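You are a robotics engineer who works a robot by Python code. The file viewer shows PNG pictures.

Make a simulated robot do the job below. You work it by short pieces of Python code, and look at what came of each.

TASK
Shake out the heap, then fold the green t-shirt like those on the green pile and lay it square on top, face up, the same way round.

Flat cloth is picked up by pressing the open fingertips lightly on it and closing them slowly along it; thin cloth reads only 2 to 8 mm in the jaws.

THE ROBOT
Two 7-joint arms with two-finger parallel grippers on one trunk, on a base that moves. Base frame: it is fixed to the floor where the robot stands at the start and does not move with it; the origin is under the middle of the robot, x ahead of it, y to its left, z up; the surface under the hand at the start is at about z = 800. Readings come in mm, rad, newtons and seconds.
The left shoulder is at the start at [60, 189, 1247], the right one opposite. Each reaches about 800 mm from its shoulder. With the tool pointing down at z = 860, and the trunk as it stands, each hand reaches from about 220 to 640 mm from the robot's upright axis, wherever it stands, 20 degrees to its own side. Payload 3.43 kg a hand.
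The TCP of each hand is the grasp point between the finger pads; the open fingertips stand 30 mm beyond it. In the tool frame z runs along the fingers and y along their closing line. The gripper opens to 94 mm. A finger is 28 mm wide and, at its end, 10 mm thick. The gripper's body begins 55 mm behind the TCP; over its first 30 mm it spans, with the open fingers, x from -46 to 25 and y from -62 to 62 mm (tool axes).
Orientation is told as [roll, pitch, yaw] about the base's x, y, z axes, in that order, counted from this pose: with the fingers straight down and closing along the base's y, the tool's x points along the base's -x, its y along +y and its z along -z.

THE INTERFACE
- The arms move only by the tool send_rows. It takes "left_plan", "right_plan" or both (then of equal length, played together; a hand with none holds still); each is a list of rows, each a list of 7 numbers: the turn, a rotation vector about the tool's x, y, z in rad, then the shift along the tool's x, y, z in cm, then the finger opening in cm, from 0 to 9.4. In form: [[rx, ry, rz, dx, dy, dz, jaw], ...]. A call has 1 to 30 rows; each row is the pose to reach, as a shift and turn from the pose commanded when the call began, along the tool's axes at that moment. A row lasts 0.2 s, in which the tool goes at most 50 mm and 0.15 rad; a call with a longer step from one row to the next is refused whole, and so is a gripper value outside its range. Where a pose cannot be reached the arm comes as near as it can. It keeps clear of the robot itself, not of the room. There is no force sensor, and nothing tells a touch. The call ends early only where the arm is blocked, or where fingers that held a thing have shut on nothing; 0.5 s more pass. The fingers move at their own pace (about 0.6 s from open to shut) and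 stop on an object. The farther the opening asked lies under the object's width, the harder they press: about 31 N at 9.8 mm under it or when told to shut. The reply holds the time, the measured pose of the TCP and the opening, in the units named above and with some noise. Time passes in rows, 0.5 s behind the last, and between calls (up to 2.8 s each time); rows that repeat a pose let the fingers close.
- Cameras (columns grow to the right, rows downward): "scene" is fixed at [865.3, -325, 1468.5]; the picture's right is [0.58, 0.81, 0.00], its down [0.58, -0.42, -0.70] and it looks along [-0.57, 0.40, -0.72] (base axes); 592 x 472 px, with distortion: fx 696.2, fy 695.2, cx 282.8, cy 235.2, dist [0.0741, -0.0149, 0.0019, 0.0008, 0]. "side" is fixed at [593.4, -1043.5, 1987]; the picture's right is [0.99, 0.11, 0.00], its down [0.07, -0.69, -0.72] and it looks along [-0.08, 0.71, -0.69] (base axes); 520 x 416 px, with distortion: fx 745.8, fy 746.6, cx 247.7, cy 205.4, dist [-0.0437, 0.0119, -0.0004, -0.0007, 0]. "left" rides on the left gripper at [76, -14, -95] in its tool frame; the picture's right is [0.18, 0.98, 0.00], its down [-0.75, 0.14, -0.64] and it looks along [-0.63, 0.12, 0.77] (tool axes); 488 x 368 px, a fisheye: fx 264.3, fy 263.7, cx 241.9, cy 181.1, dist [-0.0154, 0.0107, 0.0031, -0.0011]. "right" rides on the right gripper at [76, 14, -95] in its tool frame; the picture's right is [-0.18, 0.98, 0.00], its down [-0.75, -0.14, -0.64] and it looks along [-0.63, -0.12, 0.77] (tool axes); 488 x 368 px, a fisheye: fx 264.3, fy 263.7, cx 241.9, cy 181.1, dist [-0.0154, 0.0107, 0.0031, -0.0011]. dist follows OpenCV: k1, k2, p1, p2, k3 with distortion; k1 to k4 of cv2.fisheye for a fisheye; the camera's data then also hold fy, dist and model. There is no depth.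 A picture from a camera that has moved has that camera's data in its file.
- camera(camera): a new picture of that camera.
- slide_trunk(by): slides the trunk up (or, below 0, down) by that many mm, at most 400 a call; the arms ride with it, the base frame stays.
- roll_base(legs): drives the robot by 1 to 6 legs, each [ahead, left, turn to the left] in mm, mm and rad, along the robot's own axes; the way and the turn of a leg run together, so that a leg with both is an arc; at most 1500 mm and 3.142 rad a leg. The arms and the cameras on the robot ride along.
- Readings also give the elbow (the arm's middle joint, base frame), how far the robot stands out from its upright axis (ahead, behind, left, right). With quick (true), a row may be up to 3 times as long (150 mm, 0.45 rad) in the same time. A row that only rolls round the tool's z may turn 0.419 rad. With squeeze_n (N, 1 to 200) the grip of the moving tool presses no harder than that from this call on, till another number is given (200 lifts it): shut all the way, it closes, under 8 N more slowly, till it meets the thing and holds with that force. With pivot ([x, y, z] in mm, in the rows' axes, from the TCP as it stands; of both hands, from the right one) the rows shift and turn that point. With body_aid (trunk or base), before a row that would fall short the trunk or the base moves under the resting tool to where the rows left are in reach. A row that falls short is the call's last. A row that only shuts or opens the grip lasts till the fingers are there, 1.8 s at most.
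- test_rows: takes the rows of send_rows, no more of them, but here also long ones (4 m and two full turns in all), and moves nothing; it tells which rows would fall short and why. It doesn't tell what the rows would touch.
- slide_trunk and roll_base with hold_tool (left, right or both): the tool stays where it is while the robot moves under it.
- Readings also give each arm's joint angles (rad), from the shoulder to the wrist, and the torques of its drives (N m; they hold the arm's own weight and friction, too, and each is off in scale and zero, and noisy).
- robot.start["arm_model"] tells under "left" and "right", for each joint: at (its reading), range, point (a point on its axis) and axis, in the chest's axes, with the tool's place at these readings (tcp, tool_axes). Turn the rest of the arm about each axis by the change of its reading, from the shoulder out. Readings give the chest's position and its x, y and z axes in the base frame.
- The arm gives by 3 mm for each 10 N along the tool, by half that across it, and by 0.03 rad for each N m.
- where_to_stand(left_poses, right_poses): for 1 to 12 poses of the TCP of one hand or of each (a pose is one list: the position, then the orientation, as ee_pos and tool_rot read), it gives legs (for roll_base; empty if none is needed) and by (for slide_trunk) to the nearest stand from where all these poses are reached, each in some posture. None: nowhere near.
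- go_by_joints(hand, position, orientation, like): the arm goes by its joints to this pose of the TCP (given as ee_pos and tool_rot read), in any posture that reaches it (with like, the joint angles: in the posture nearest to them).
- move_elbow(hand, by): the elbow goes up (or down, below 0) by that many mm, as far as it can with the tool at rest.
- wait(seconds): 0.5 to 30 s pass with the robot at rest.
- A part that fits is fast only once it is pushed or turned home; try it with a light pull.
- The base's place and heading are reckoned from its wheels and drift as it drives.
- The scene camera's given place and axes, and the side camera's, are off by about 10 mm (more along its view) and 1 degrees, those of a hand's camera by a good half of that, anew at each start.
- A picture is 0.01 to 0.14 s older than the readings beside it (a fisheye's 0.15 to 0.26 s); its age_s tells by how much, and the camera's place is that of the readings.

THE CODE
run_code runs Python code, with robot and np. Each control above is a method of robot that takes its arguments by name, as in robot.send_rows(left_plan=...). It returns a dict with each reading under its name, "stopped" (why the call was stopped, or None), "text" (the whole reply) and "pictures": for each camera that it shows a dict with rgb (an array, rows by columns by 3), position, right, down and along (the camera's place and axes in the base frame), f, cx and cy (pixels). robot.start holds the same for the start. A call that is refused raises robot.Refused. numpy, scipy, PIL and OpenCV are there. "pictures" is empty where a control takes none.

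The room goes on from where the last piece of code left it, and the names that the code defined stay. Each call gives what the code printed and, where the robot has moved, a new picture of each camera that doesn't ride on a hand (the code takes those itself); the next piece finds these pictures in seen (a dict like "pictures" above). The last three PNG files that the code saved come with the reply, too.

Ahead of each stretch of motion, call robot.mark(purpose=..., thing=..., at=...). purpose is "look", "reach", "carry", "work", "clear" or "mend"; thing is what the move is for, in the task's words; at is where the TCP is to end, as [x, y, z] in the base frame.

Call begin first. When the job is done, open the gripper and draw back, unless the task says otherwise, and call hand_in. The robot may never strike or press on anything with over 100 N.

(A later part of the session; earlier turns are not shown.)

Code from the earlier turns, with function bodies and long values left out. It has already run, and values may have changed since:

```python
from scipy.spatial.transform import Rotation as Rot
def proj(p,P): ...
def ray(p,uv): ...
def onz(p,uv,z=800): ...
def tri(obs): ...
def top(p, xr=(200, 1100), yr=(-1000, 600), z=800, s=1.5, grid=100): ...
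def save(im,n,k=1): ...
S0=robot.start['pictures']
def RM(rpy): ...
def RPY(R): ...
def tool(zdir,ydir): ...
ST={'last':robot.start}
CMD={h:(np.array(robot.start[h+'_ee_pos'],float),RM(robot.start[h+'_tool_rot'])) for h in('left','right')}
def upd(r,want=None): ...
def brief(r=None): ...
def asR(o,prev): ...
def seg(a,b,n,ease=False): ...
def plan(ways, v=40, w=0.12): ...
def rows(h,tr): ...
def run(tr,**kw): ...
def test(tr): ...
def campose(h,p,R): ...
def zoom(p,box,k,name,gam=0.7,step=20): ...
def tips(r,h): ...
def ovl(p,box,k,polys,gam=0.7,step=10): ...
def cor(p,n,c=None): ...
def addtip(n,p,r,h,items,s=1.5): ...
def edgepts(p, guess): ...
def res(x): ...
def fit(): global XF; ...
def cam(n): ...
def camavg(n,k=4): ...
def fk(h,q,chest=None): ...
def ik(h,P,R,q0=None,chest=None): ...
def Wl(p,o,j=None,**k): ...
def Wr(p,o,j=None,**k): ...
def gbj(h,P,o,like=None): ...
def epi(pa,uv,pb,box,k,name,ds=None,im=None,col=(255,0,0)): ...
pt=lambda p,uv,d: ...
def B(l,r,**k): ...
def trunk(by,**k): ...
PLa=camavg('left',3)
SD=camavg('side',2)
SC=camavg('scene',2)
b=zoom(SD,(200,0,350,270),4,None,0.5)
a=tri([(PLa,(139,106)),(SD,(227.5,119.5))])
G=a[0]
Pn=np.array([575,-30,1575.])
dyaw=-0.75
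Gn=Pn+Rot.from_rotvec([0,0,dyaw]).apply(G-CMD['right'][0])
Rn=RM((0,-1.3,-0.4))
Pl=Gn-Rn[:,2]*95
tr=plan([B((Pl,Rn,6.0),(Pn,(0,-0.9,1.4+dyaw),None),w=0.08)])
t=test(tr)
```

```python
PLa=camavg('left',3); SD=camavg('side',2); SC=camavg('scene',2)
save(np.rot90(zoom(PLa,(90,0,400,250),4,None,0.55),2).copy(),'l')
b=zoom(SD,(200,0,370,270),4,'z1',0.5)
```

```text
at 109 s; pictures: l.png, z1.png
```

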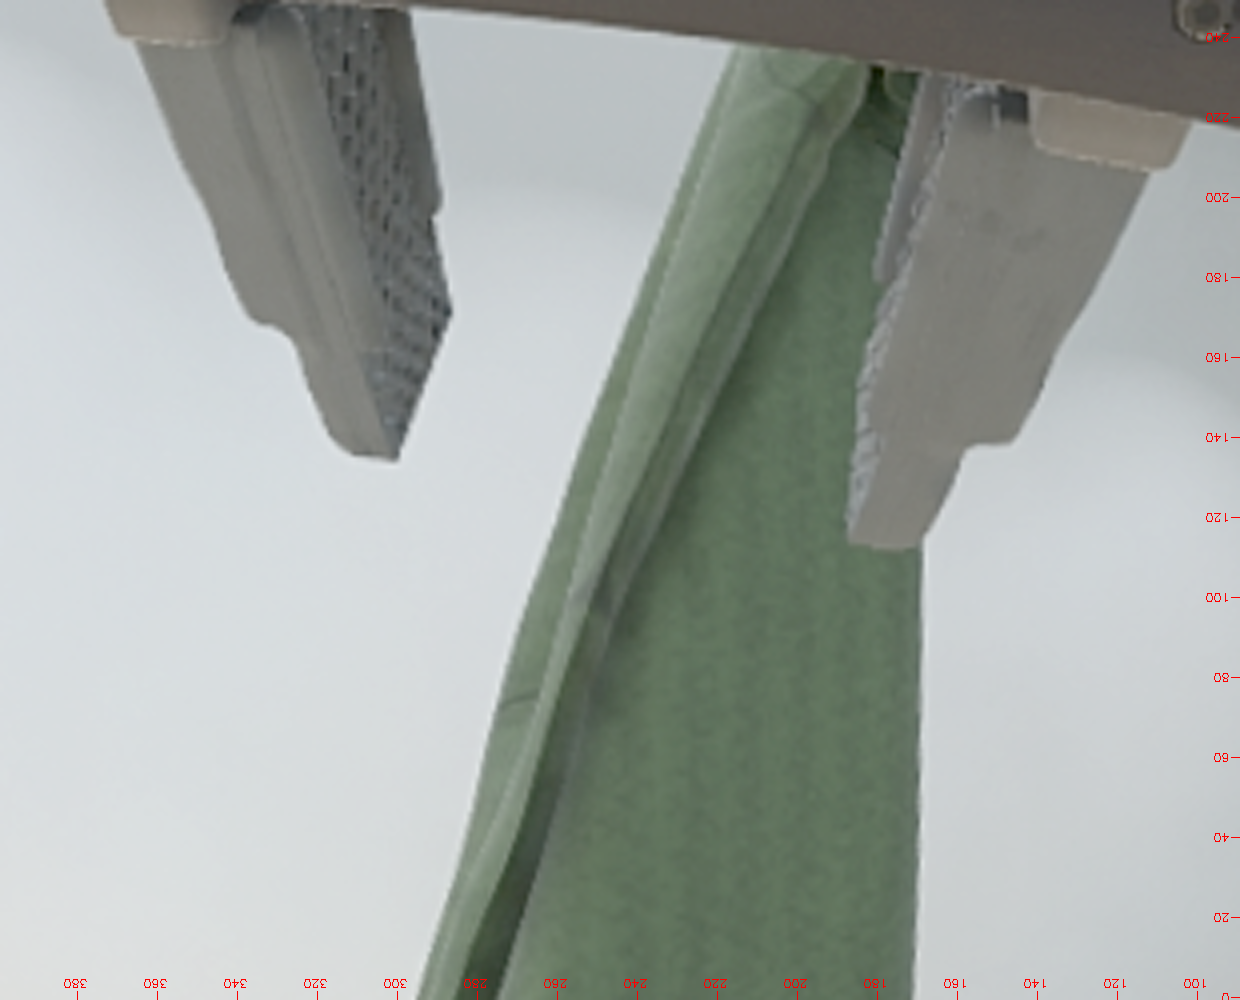

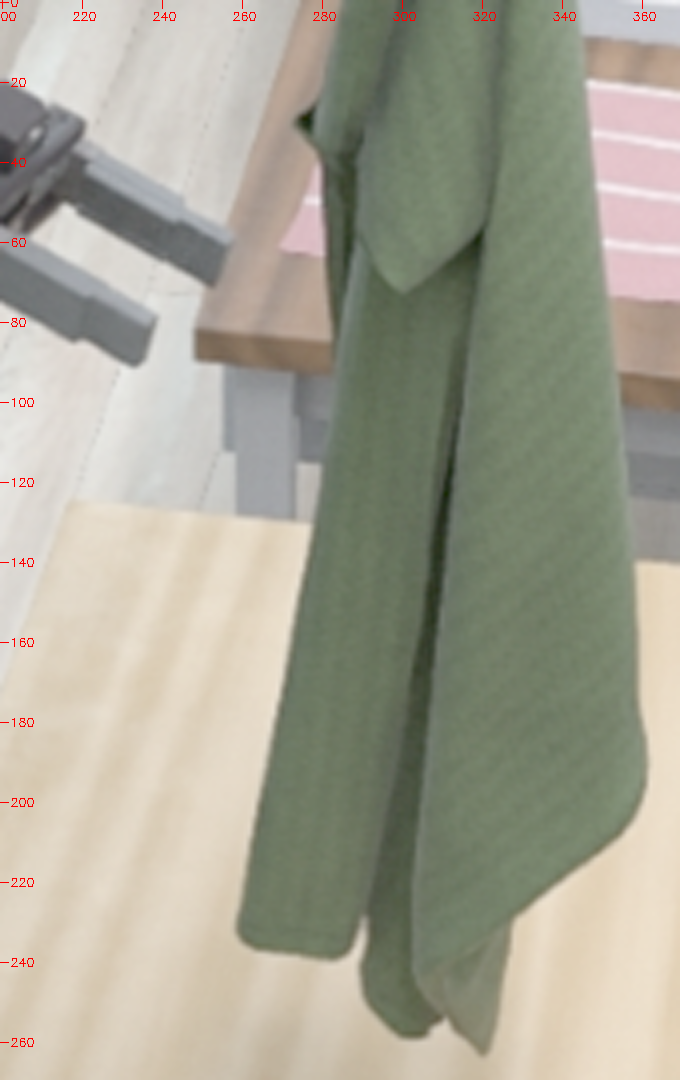

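```python
im=epi(PLa,(250,98),SD,(240,0,330,130),8,None,ds=np.arange(190,330,10))
epi(PLa,(190,228),SD,(240,0,330,130),8,'z1',ds=np.arange(190,330,10),im=im,col=(0,0,255))
for d in (240,250,260,270): X=pt(PLa,(250,98),d); print(d,X.round(),np.linalg.norm(X-CMD['right'][0]).round())
```

```text
240 [ 566.   39. 1234.] 349.0
250 [ 576.   36. 1235.] 347.0
260 [ 585.   33. 1236.] 345.0
270 [ 595.   30. 1237.] 344.0
at 109 s; pictures: z1.png
```

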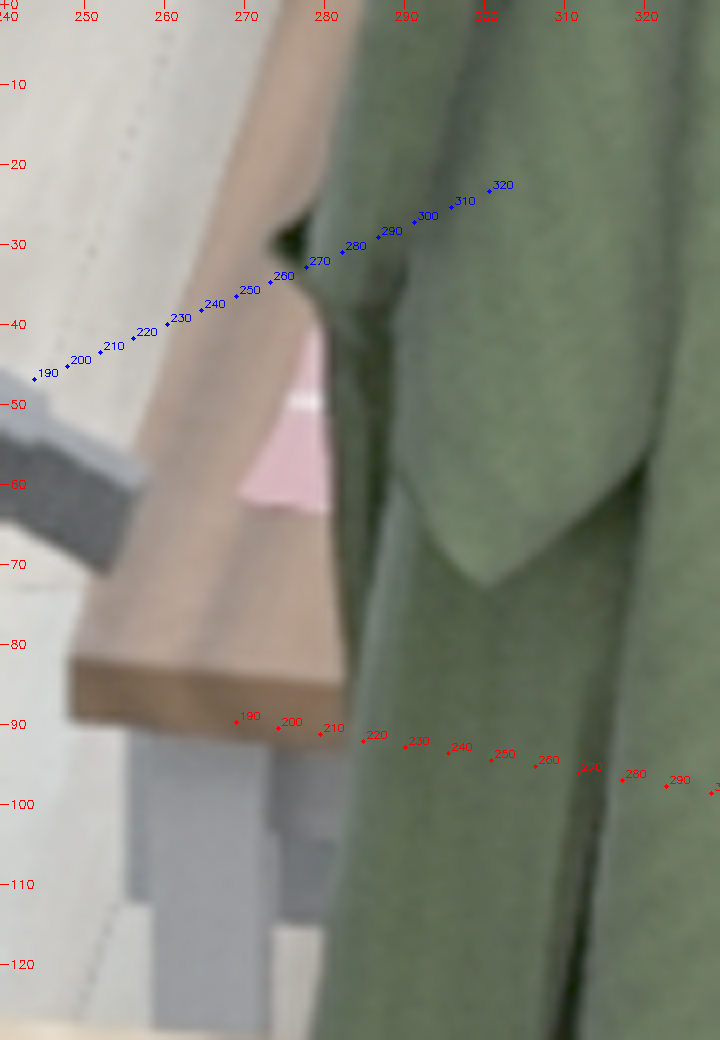

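```python
G=pt(PLa,(250,98),218); Rl=CMD['left'][1]; print(G, Rl.T@(G-CMD['left'][0]))
G=G+[0,0,6]+Rl@[0,0,3]
r=run(plan([Wl(G-Rl[:,2]*40,None,5.0,v=30),Wl(G,None,5.0,v=18),Wl(None,None,0.0)])); brief()
PLb=cam('left')
save(np.rot90(zoom(PLb,(100,0,420,250),3,None,0.55),2).copy(),'z2')
```

```text
[ 545.17345964   45.5799435  1231.29692138] [ -1.77068854   6.90970616 106.2495448 ]
t 111.0 stopped None
  left [548.1, 44.2, 1236.0] [0.004, -1.297, -0.405] w 6.0 q [-0.22, 0.579, 0.609, 1.843, -0.187, -1.19, 0.019]
  right [574.9, -30.7, 1574.5] [0.0, -0.9, 0.651] w 6.4 q [-0.157, 0.281, -0.04, 1.433, -2.545, -0.719, 2.347]
  base [-0.1, 0.7, 0.003] chest [2.8, -0.1, 1397.7]
at 111 s; pictures: scene, side, z2.png
```

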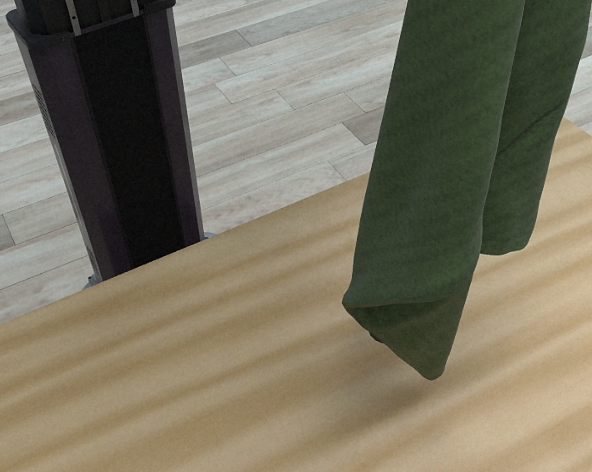

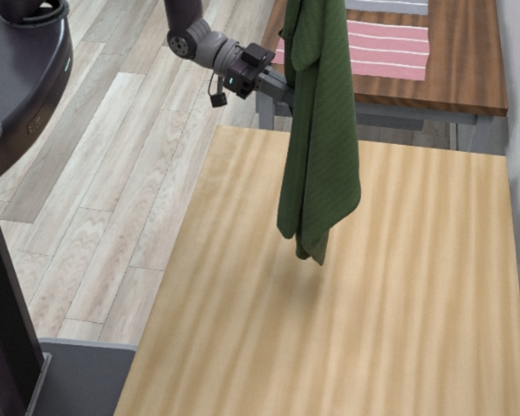

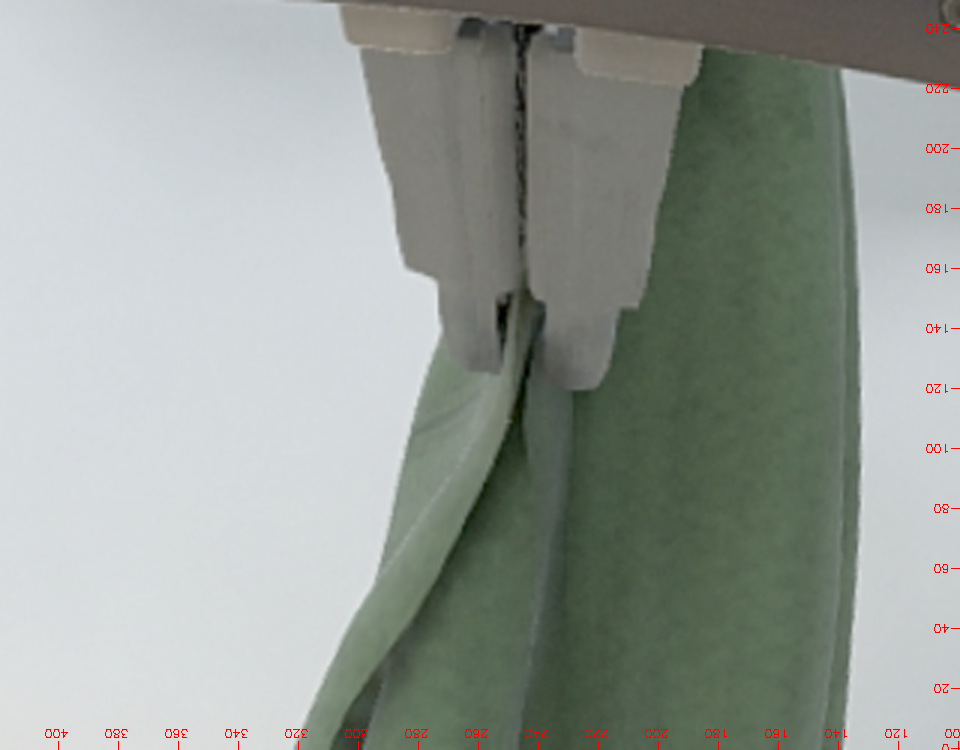

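```python
ws=[B(((555,120,1340),(0,-1.0,-0.95),None),((565,-110,1560),(0,-0.8,1.0),None)),
    B(((550,176,1500),(0,-0.55,-1.45),None),((550,-176,1500),(0,-0.55,1.45),None))]
tr=plan(ws,v=35); t=test(tr)
print([int(np.linalg.norm(a[0]+17*a[1][:,2]-b[0]-17*b[1][:,2])) for a,b in zip(tr['left'],tr['right'])])
if 'every row' in t['text']:
    robot.mark(purpose='work',thing='spread the green t-shirt by its shoulders',at=[550,176,1500])
    r=run(tr); brief()
    PL=cam('left'); PRr=cam('right')
    save(np.vstack([np.rot90(zoom(PL,(0,0,488,260),2,None,0.55),2),np.rot90(zoom(PRr,(0,0,488,260),2,None,0.55),2)]).copy(),'z2')
SD0=cor(S0['side'],'side'); SC0=cor(S0['scene'],'scene')
zoom(SD0,(0,40,200,416),3,'z1',0.5); zoom(cam('scene'),(0,0,260,330),3,'z3',0.45)
```

```text
12 rows: every row is in reach
[325, 314, 305, 300, 299, 301, 291, 288, 291, 300, 314, 334]
t 115.7 stopped None
  left [550.1, 175.7, 1500.0] [-0.004, -0.548, -1.449] w 6.0 q [0.194, 0.719, -0.208, 1.049, -2.594, -1.618, 1.515]
  right [550.8, -175.8, 1500.3] [0.002, -0.55, 1.447] w 6.4 q [0.194, 0.667, -0.098, 0.988, -2.594, -1.62, 1.518]
  base [-0.1, 0.7, 0.003] chest [3.2, 0.1, 1397.8]
at 117 s; pictures: scene, side, z2.png, z1.png, z3.png
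```

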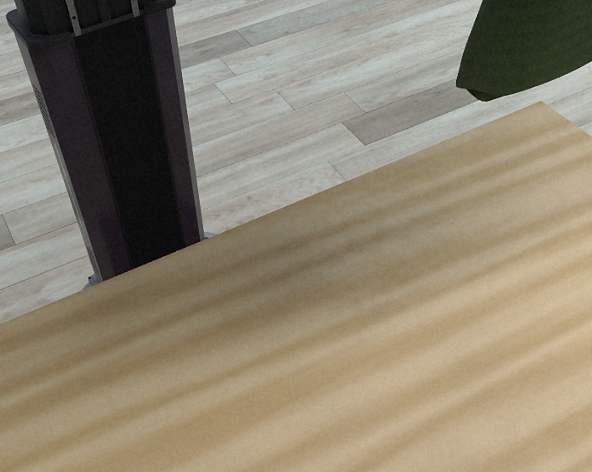

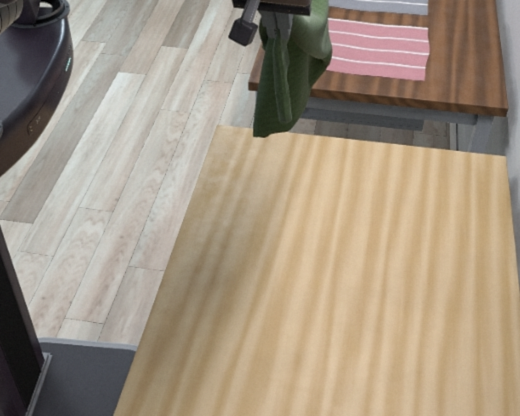

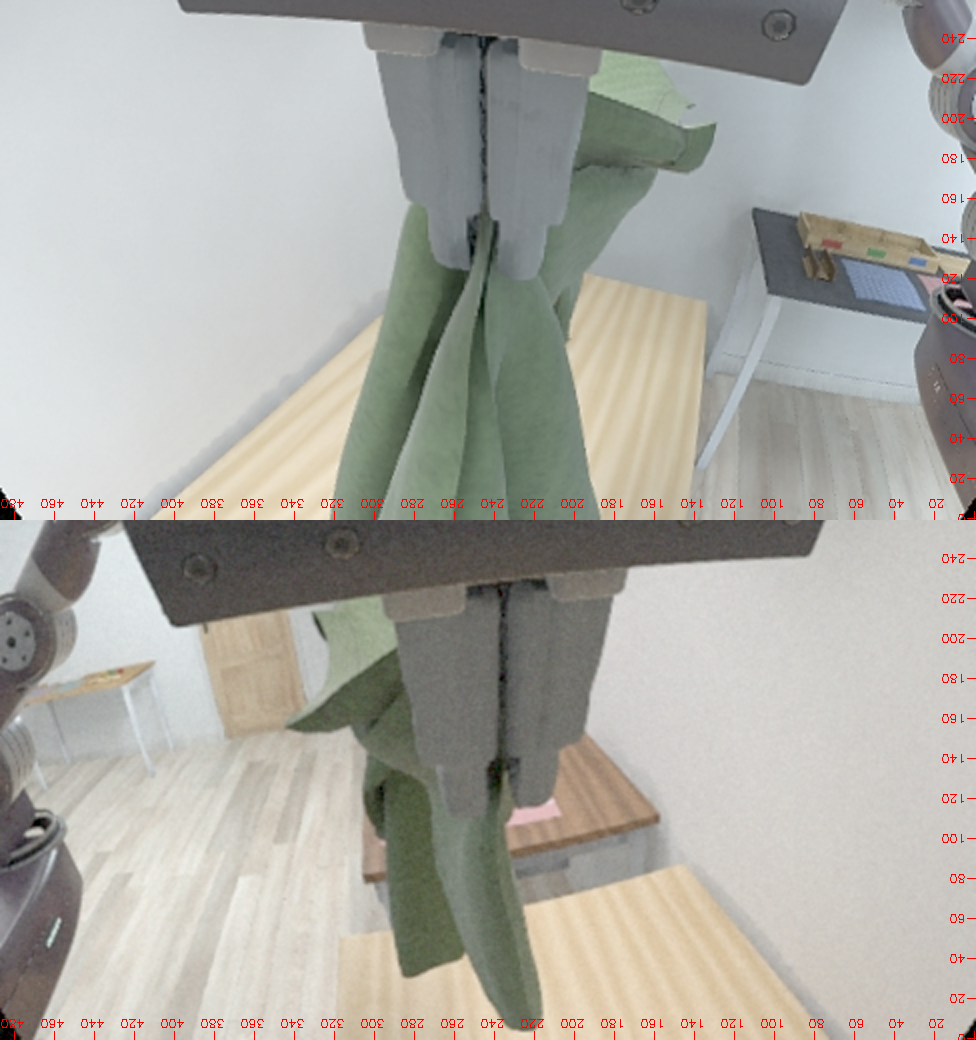

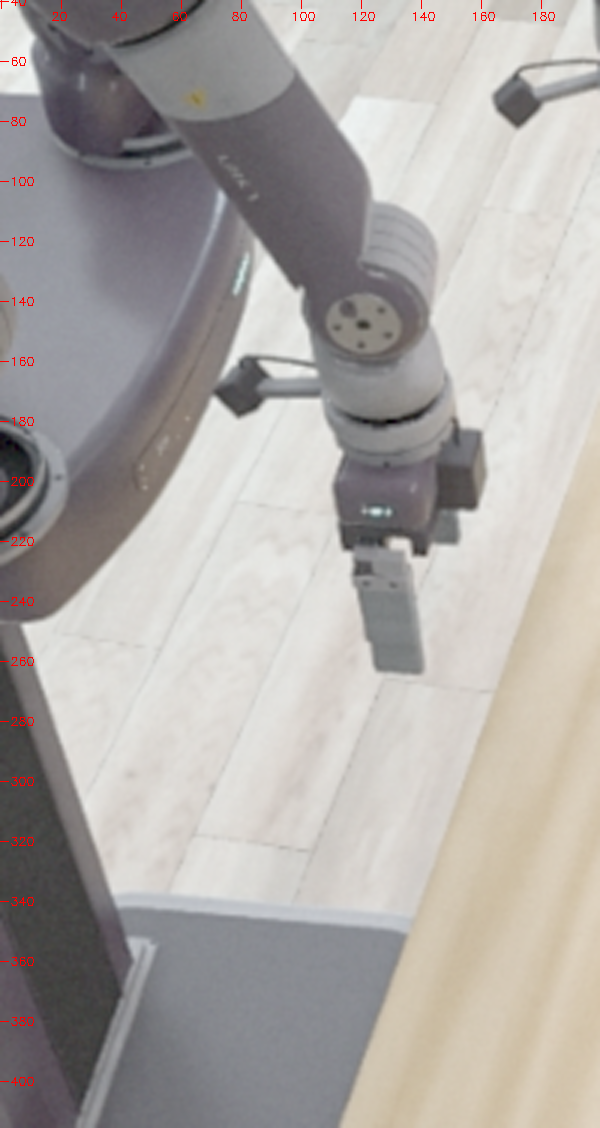

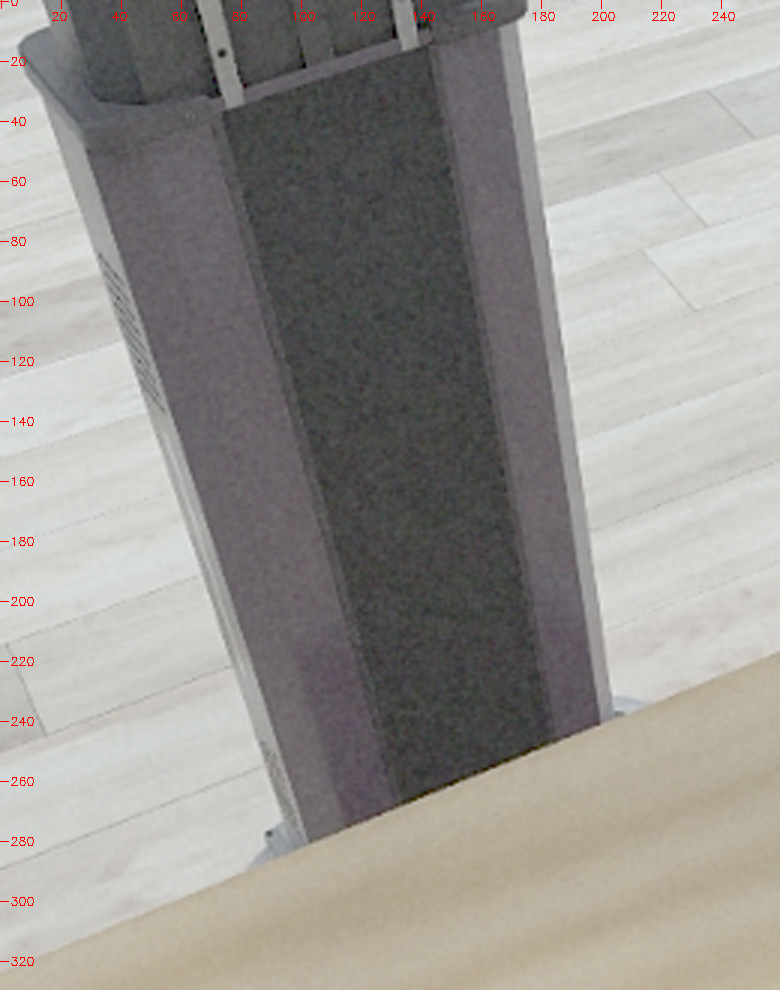

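```python
ws=[B(((555,150,1380),(0,-0.95,-1.05),None),((565,-110,1560),(0,-0.8,1.0),None)),
    B(((550,130,1300),(0,-1.2,-0.7),None),((575,-40,1575),(0,-0.85,0.8),None)),
    B((None,None,5.0),(None,None,None)),
    B(((455,125,1262),(0,-1.3,-0.65),5.0),(None,None,None),v=30)]
tr=plan(ws,v=35); t=test(tr)
print([int(np.linalg.norm(a[0]+17*a[1][:,2]-b[0]-17*b[1][:,2])) for a,b in zip(tr['left'],tr['right'])])
if 'every row' in t['text']:
    robot.mark(purpose='mend',thing='left shoulder of the green t-shirt',at=[455,125,1262])
    r=run(tr); brief()
```

```text
14 rows: every row is in reach
[316, 303, 295, 293, 297, 295, 296, 301, 309, 309, 319, 331, 344, 358]
t 121.4 stopped None
  left [454.6, 125.3, 1261.7] [0.011, -1.299, -0.658] w 50.0 q [0.23, 0.459, 0.585, 2.164, -0.864, -1.344, -0.058]
  right [575.2, -40.3, 1575.3] [0.005, -0.85, 0.799] w 6.4 q [-0.091, 0.346, -0.031, 1.295, -2.482, -0.935, 2.196]
  base [-0.1, 0.7, 0.003] chest [2.3, 0.4, 1397.6]
at 122 s; pictures: scene, side
```

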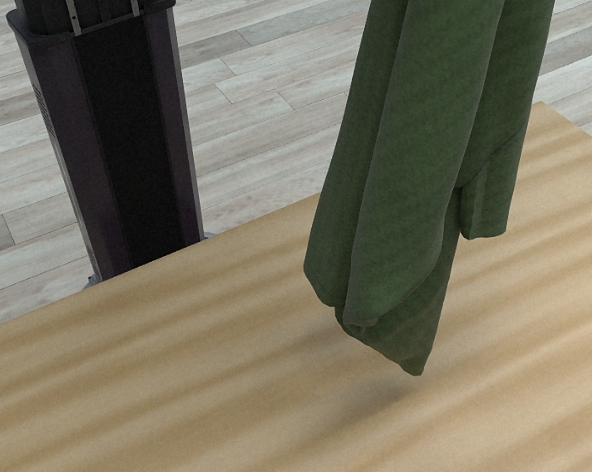

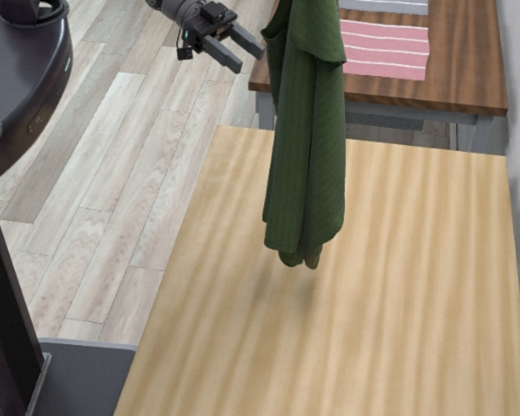

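```python
PLa=camavg('left',3); SD=camavg('side',2); SC=camavg('scene',2)
save(np.rot90(zoom(PLa,(90,0,400,250),4,None,0.55),2).copy(),'l')
b=zoom(SD,(200,0,370,270),4,'z1',0.5)
```

```text
at 125 s; pictures: l.png, z1.png
```

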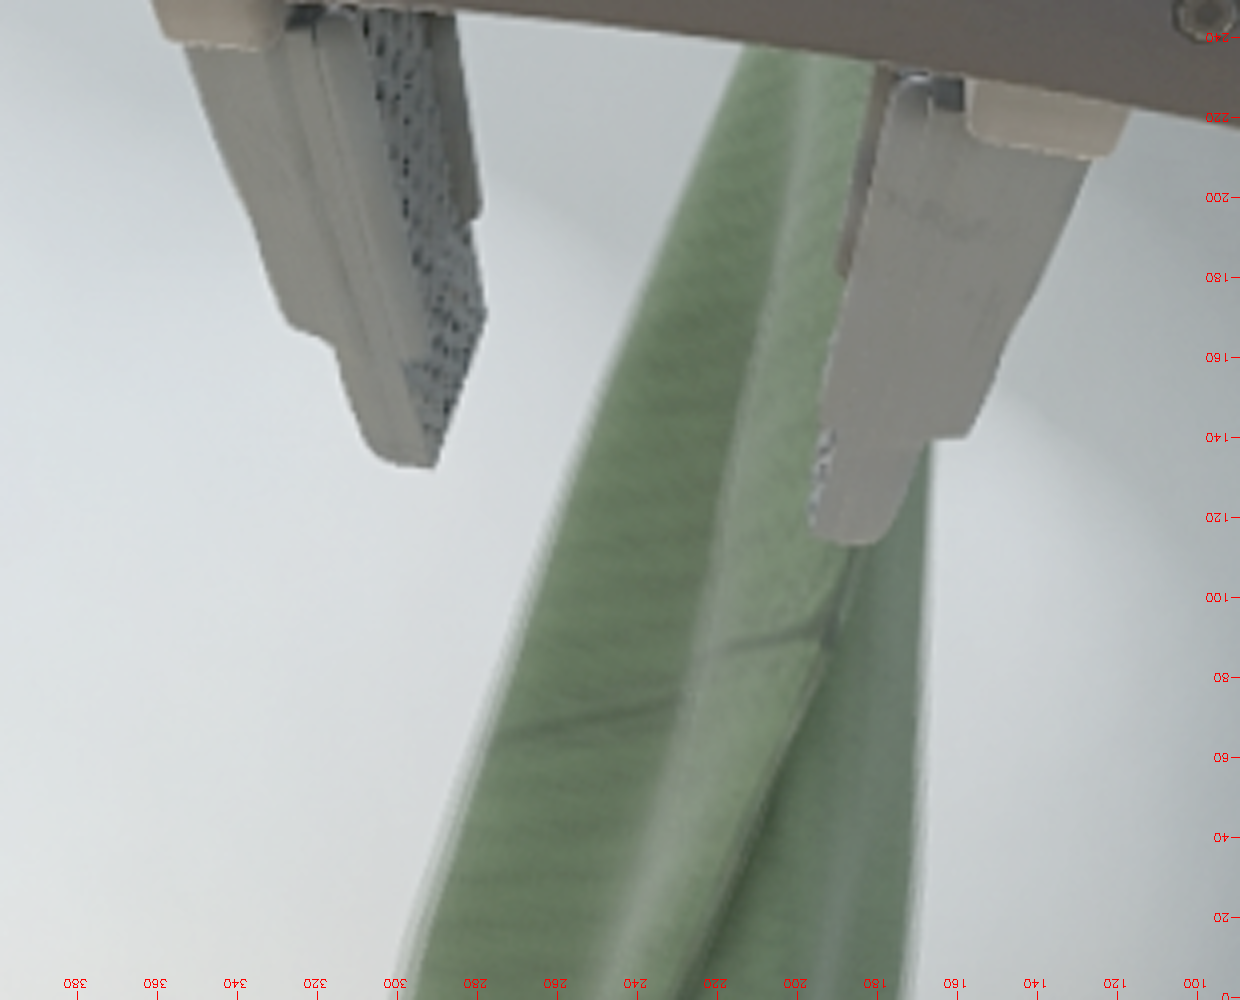

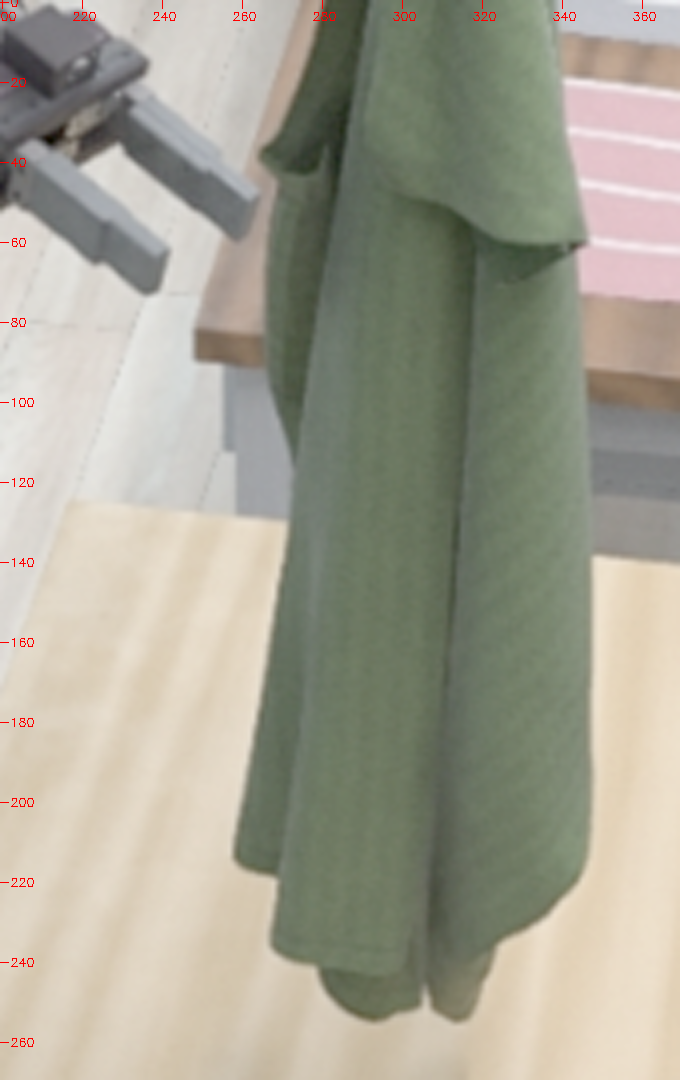

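```python
robot.wait(seconds=1.0)
PLa=camavg('left',2); SD=camavg('side',3); SC=camavg('scene',2)
im=None
for uv,col in(((193,90),(255,0,0)),((225,87),(0,0,255)),((175,90),(255,0,255))):
    im=epi(PLa,uv,SD,(240,10,330,140),8,'z1',ds=np.arange(190,300,10),im=im,col=col)
save(np.rot90(zoom(PLa,(140,0,320,250),4,None,0.55),2).copy(),'l')
print(tri([(SC,(305,268)),(SD,(259,214))]),tri([(SC,(325,304)),(SD,(268,236))]))
```

```text
(array([ 526.7,  -69.2, 1006.4]), [29.9, 29.9]) (array([540.2, -56.2, 946.4]), [22.5, 22.5])
at 126 s; pictures: scene, side, z1.png, l.png
```

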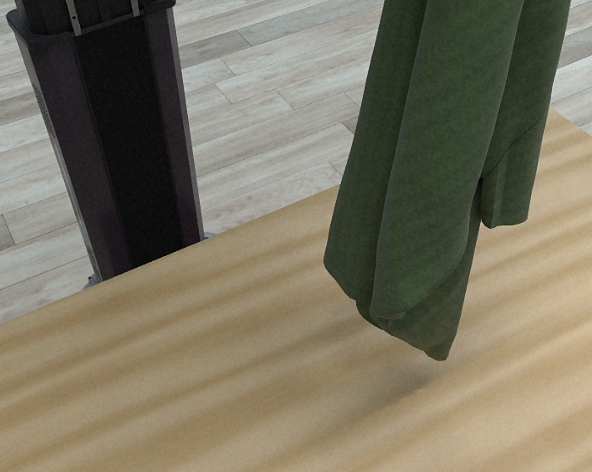

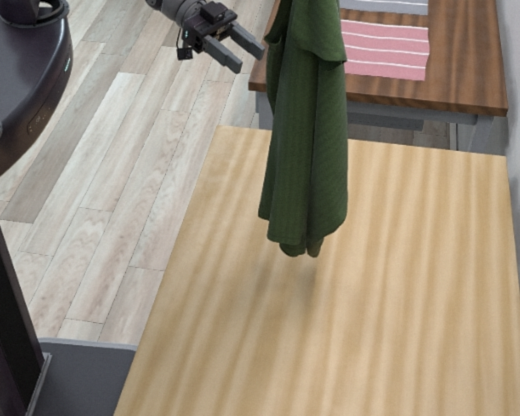

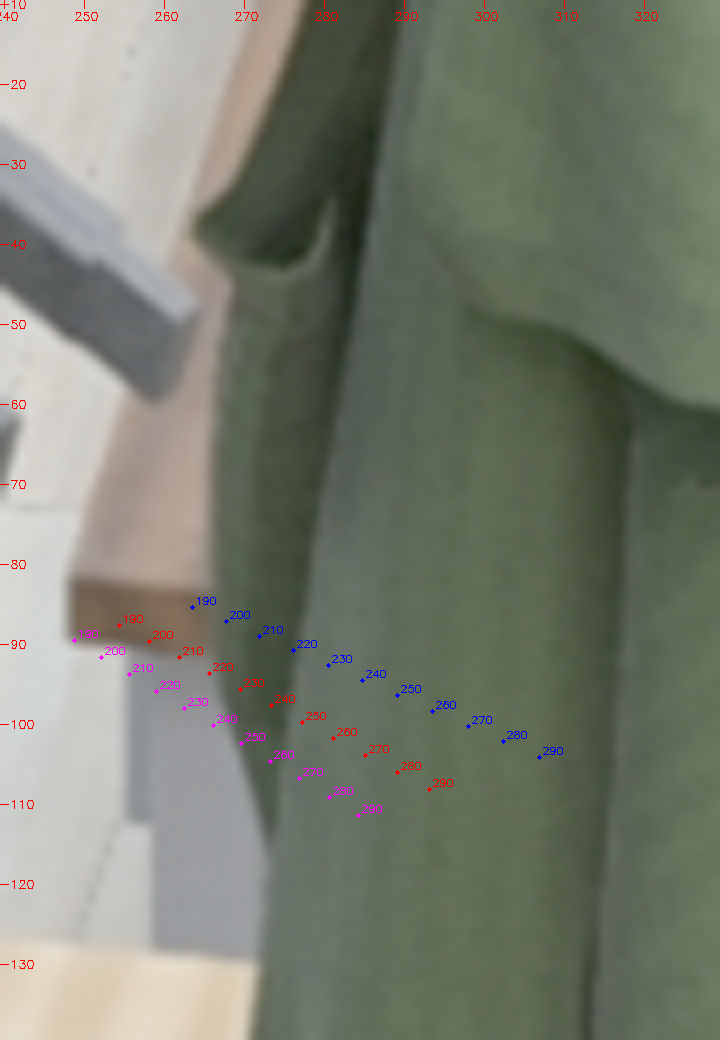

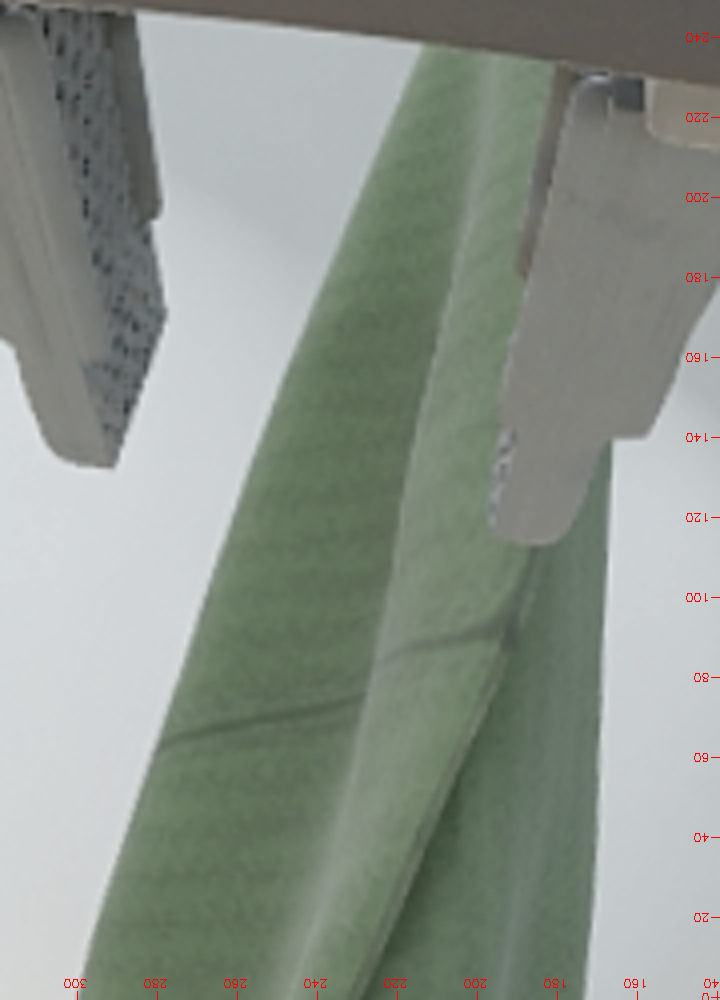

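```python
G=pt(PLa,(207,97),220); Rl=RM((0,-1.4,-0.55)); print(G,pt(PLa,(193,90),228).round(),pt(PLa,(225,87),215).round(),pt(PLa,(175,90),262).round())
robot.mark(purpose='reach',thing='left shoulder of the green t-shirt',at=list(map(float,G)))
r=run(plan([Wl(G-Rl[:,2]*55,Rl,5.5,v=25)])); brief()
PLb=camavg('left',2); SD=camavg('side',2)
save(np.rot90(zoom(PLb,(140,0,340,250),4,None,0.55),2).copy(),'l')
zoom(SD,(220,10,330,140),8,'z1',0.55,10)
```

```text
[ 522.47726173   39.91420907 1240.4561811 ] [ 520.   25. 1237.] [ 528.   53. 1230.] [ 532.  -10. 1243.]
t 127.5 stopped None
  left [475.2, 68.4, 1249.3] [-0.012, -1.396, -0.541] w 56.0 q [-0.059, 0.55, 0.651, 2.075, -0.487, -1.515, -0.063]
  right [574.8, -40.0, 1574.4] [0.005, -0.85, 0.799] w 6.4 q [-0.091, 0.342, -0.03, 1.3, -2.482, -0.932, 2.192]
  base [-0.1, 0.7, 0.003] chest [2.3, 0.6, 1397.6]
at 128 s; pictures: scene, side, l.png, z1.png
```

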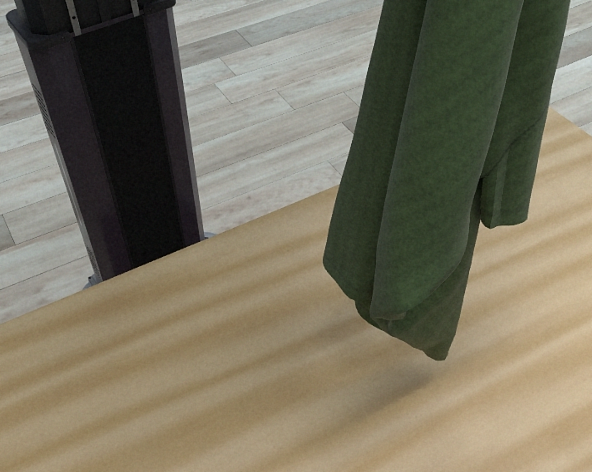

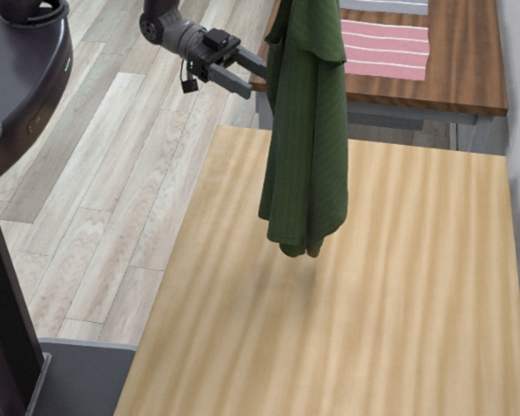

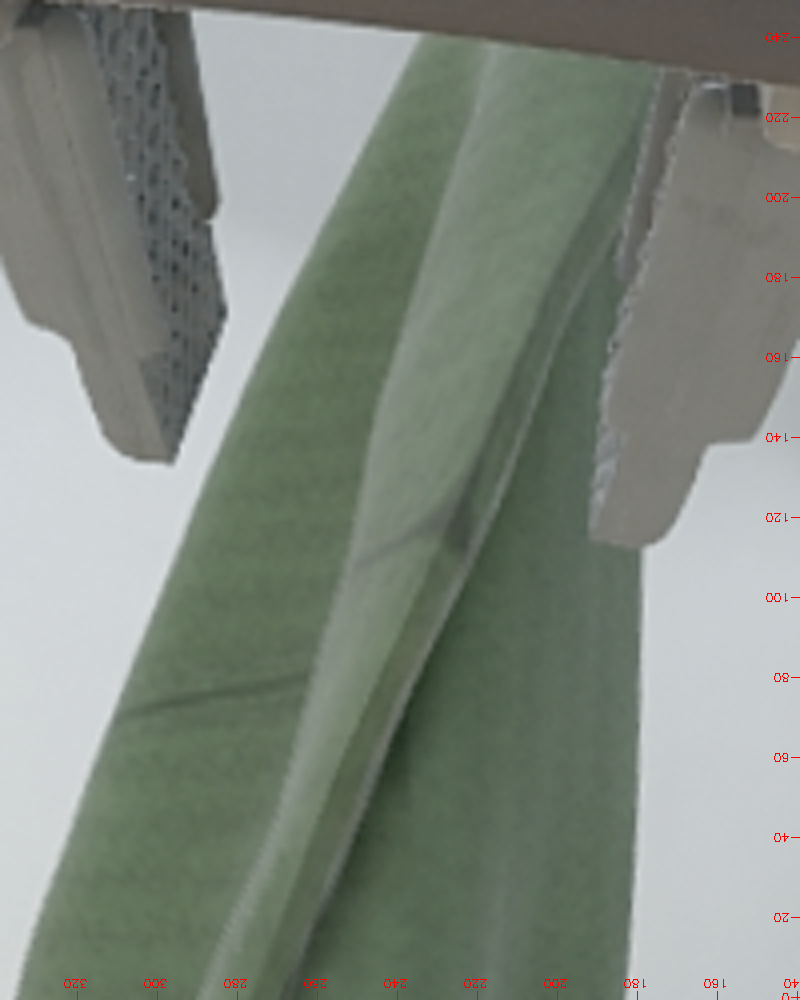

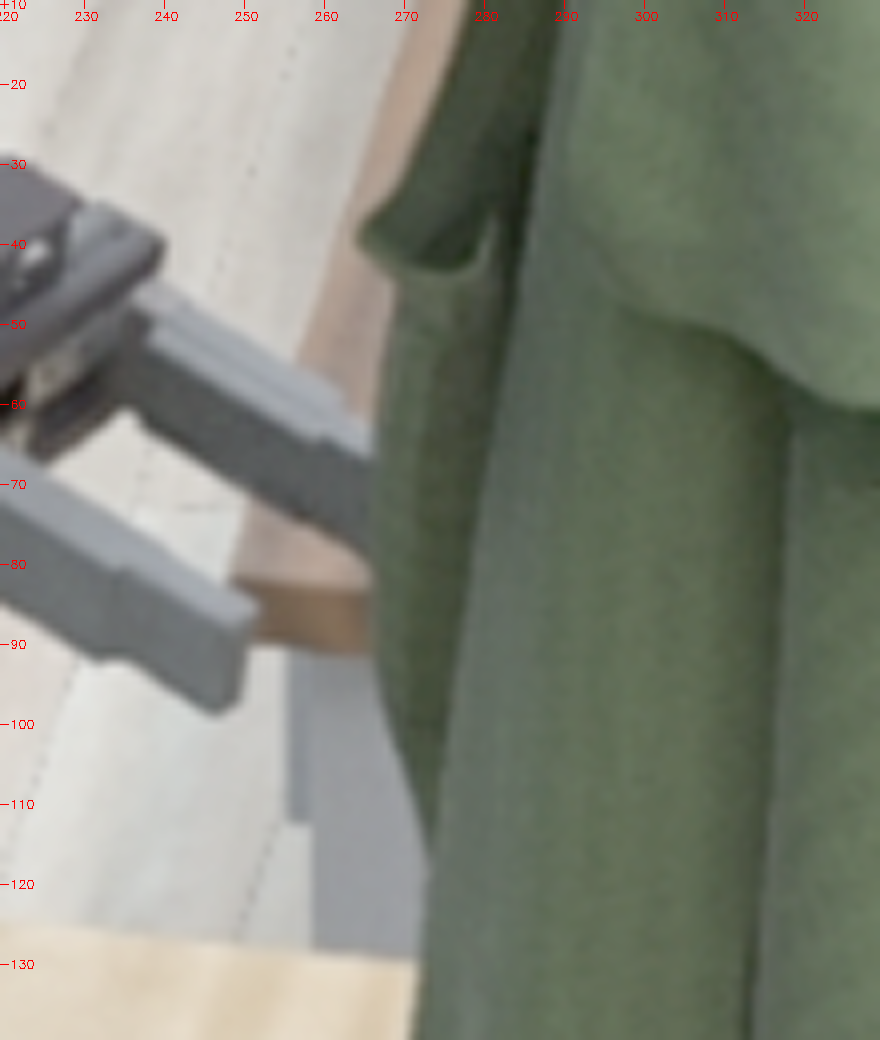

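```python
Rl=CMD['left'][1]; p0=np.array(ST['last']['left_ee_pos'])
for nm,ob in (('edge',[(PLa,(192,92)),(PLb,(225,119))]),('edge+side',[(PLa,(192,92)),(PLb,(225,119)),(SD,(267,90))]),('ridge',[(PLa,(225,85)),(PLb,(252,106))]),('valley',[(PLa,(228,75)),(PLb,(262,81))]),('far',[(PLa,(279,62)),(PLb,(310,69))])):
    X,e=tri(ob); print(nm,X,e,(Rl.T@(X-p0)).round())
for v in(70,80,90,100): print(v,tri([(PLa,(169,90)),(PLb,(180,v))]))
```

```text
edge [ 511.3   33.1 1237.3] [0.2, 0.2] [  3. -11.  51.]
edge+side [ 515.6   31.2 1239.6] [2.4, 1.1, 3.3] [  0. -11.  55.]
ridge [ 552.1   31.7 1232.2] [2.4, 2.4] [ 2.  9. 86.]
valley [ 564.7   26.9 1218.3] [2.8, 2.8] [ 14.  11. 102.]
far [ 618.5   48.5 1197.7] [1.0, 1.0] [ 28.  58. 139.]
70 (array([ 583. ,  -74.5, 1239.6]), [12.9, 12.9])
80 (array([ 590. ,  -80.5, 1246.3]), [7.8, 7.8])
90 (array([ 571.5,  -61.1, 1247.6]), [3.5, 3.5])
100 (array([ 546.5,  -35.3, 1246.2]), [0.2, 0.2])
at 128 s; pictures: none, as the robot has not moved
```

```python
P=CMD['left'][0]+Rl@[-2,-5,49]
r=run(plan([Wl(P,None,3.8,v=17),Wl(None,None,0.0)])); brief()
PLb=cam('left')
save(np.rot90(zoom(PLb,(100,0,420,250),3,None,0.55),2).copy(),'z2')
```

```text
t 129.5 stopped None
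  left [514.5, 38.4, 1242.8] [-0.026, -1.403, -0.522] w 6.2 q [-0.159, 0.623, 0.593, 1.944, -0.387, -1.422, -0.003]
  right [575.2, -40.7, 1574.2] [0.007, -0.85, 0.797] w 6.4 q [-0.091, 0.342, -0.03, 1.3, -2.482, -0.932, 2.192]
  base [-0.1, 0.7, 0.003] chest [2.7, -0.0, 1397.6]
at 130 s; pictures: scene, side, z2.png
```

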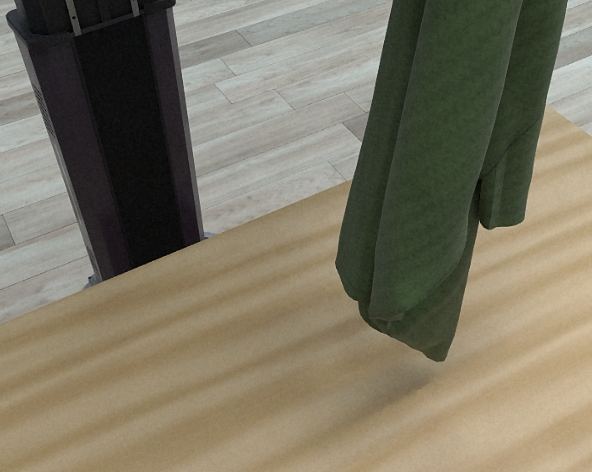

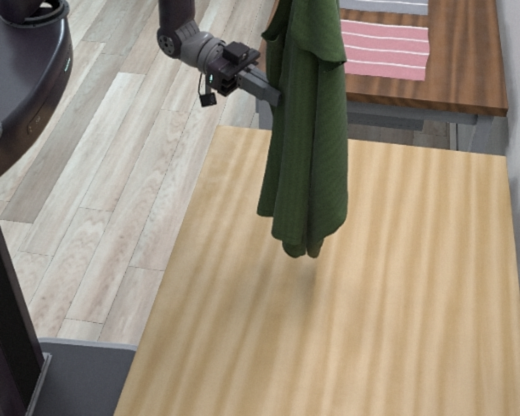

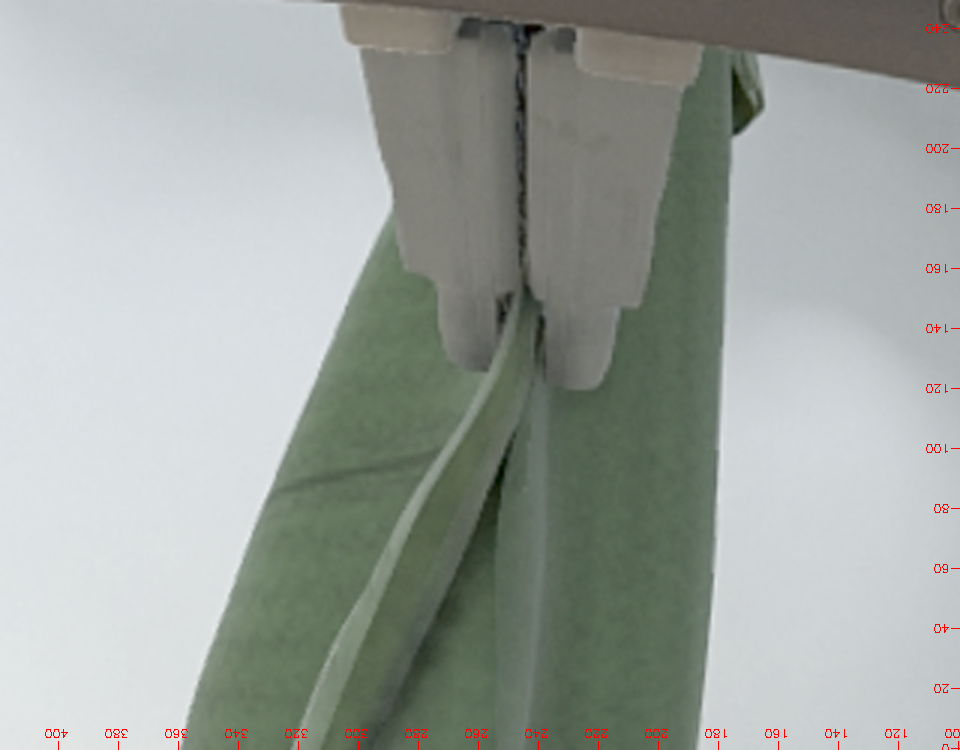

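```python
ws=[B(((505,115,1290),(0,-1.15,-0.85),None),((570,-70,1570),(0,-0.82,0.9),None))]
tr=plan(ws,v=30)
print([int(np.linalg.norm(a[0]+17*a[1][:,2]-b[0]-17*b[1][:,2])) for a,b in zip(tr['left'],tr['right'])])
robot.mark(purpose='work',thing='spread the green t-shirt by its shoulders',at=[505,115,1290])
r=run(tr); brief()
PLb=cam('left')
save(np.rot90(zoom(PLb,(100,0,420,250),3,None,0.55),2).copy(),'z2')
```

```text
[327, 324, 324, 326]
t 131.5 stopped None
  left [504.7, 114.8, 1289.2] [0.002, -1.148, -0.852] w 6.1 q [0.204, 0.457, 0.372, 2.005, -1.201, -1.016, 0.311]
  right [569.9, -70.0, 1570.9] [0.002, -0.818, 0.899] w 6.4 q [-0.002, 0.372, -0.035, 1.26, -2.435, -1.079, 2.049]
  base [-0.1, 0.7, 0.003] chest [2.3, 0.7, 1397.6]
at 132 s; pictures: scene, side, z2.png
```

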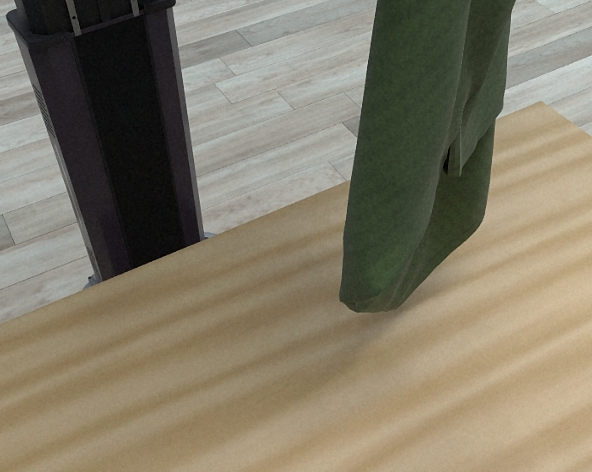

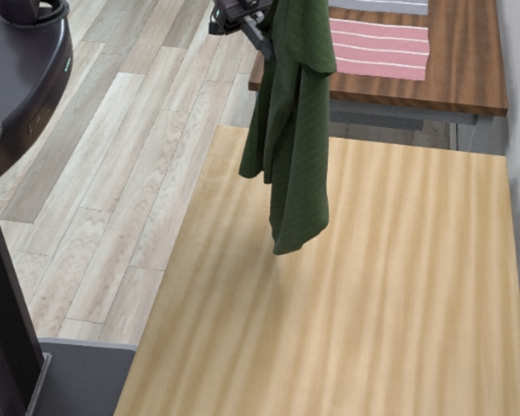

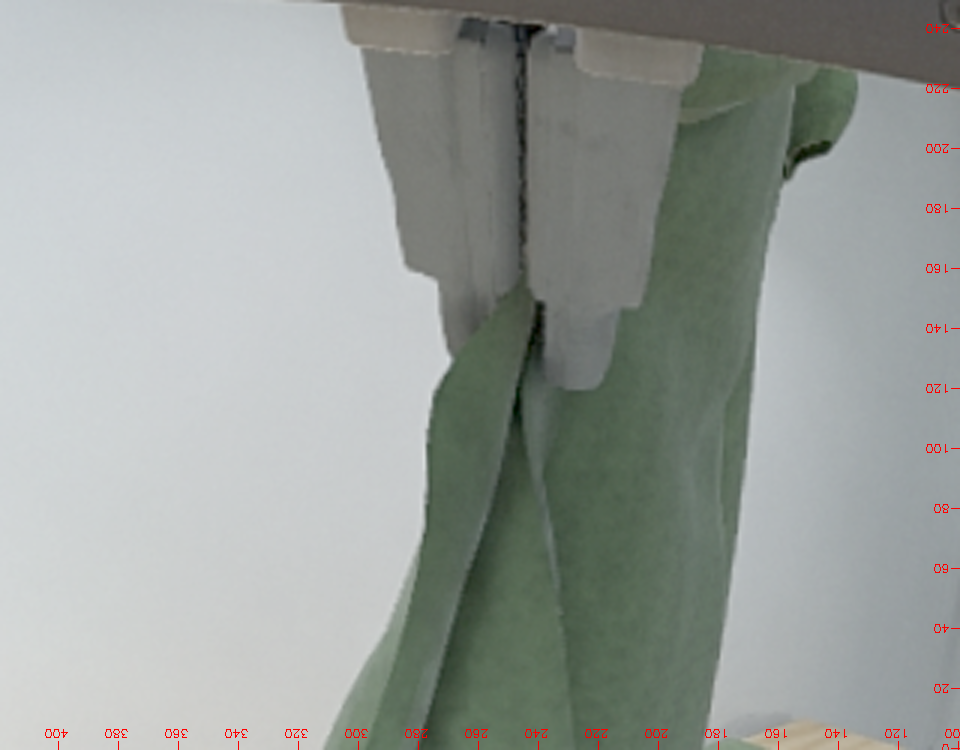

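```python
robot.mark(purpose='mend',thing='fold caught beside the left shoulder',at=[535,55,1246])
tr=plan([Wl((535,55,1246),(0,-1.4,-0.6),None,v=25),Wl(None,None,2.0),Wl(None,None,2.0,n=3)])
r=run(tr); brief()
PLb=cam('left'); SD=cam('side')
save(np.rot90(zoom(PLb,(100,0,420,250),3,None,0.55),2).copy(),'z2')
zoom(SD,(220,10,330,140),8,'z1',0.55,10)
```

```text
t 134.2 stopped None
  left [534.7, 54.8, 1246.2] [-0.003, -1.398, -0.595] w 20.2 q [-0.066, 0.642, 0.557, 1.883, -0.538, -1.351, 0.03]
  right [570.0, -70.4, 1570.2] [0.004, -0.818, 0.899] w 6.4 q [-0.002, 0.37, -0.035, 1.264, -2.435, -1.077, 2.049]
  base [-0.1, 0.7, 0.003] chest [2.7, -0.1, 1397.6]
at 135 s; pictures: scene, side, z2.png, z1.png
```

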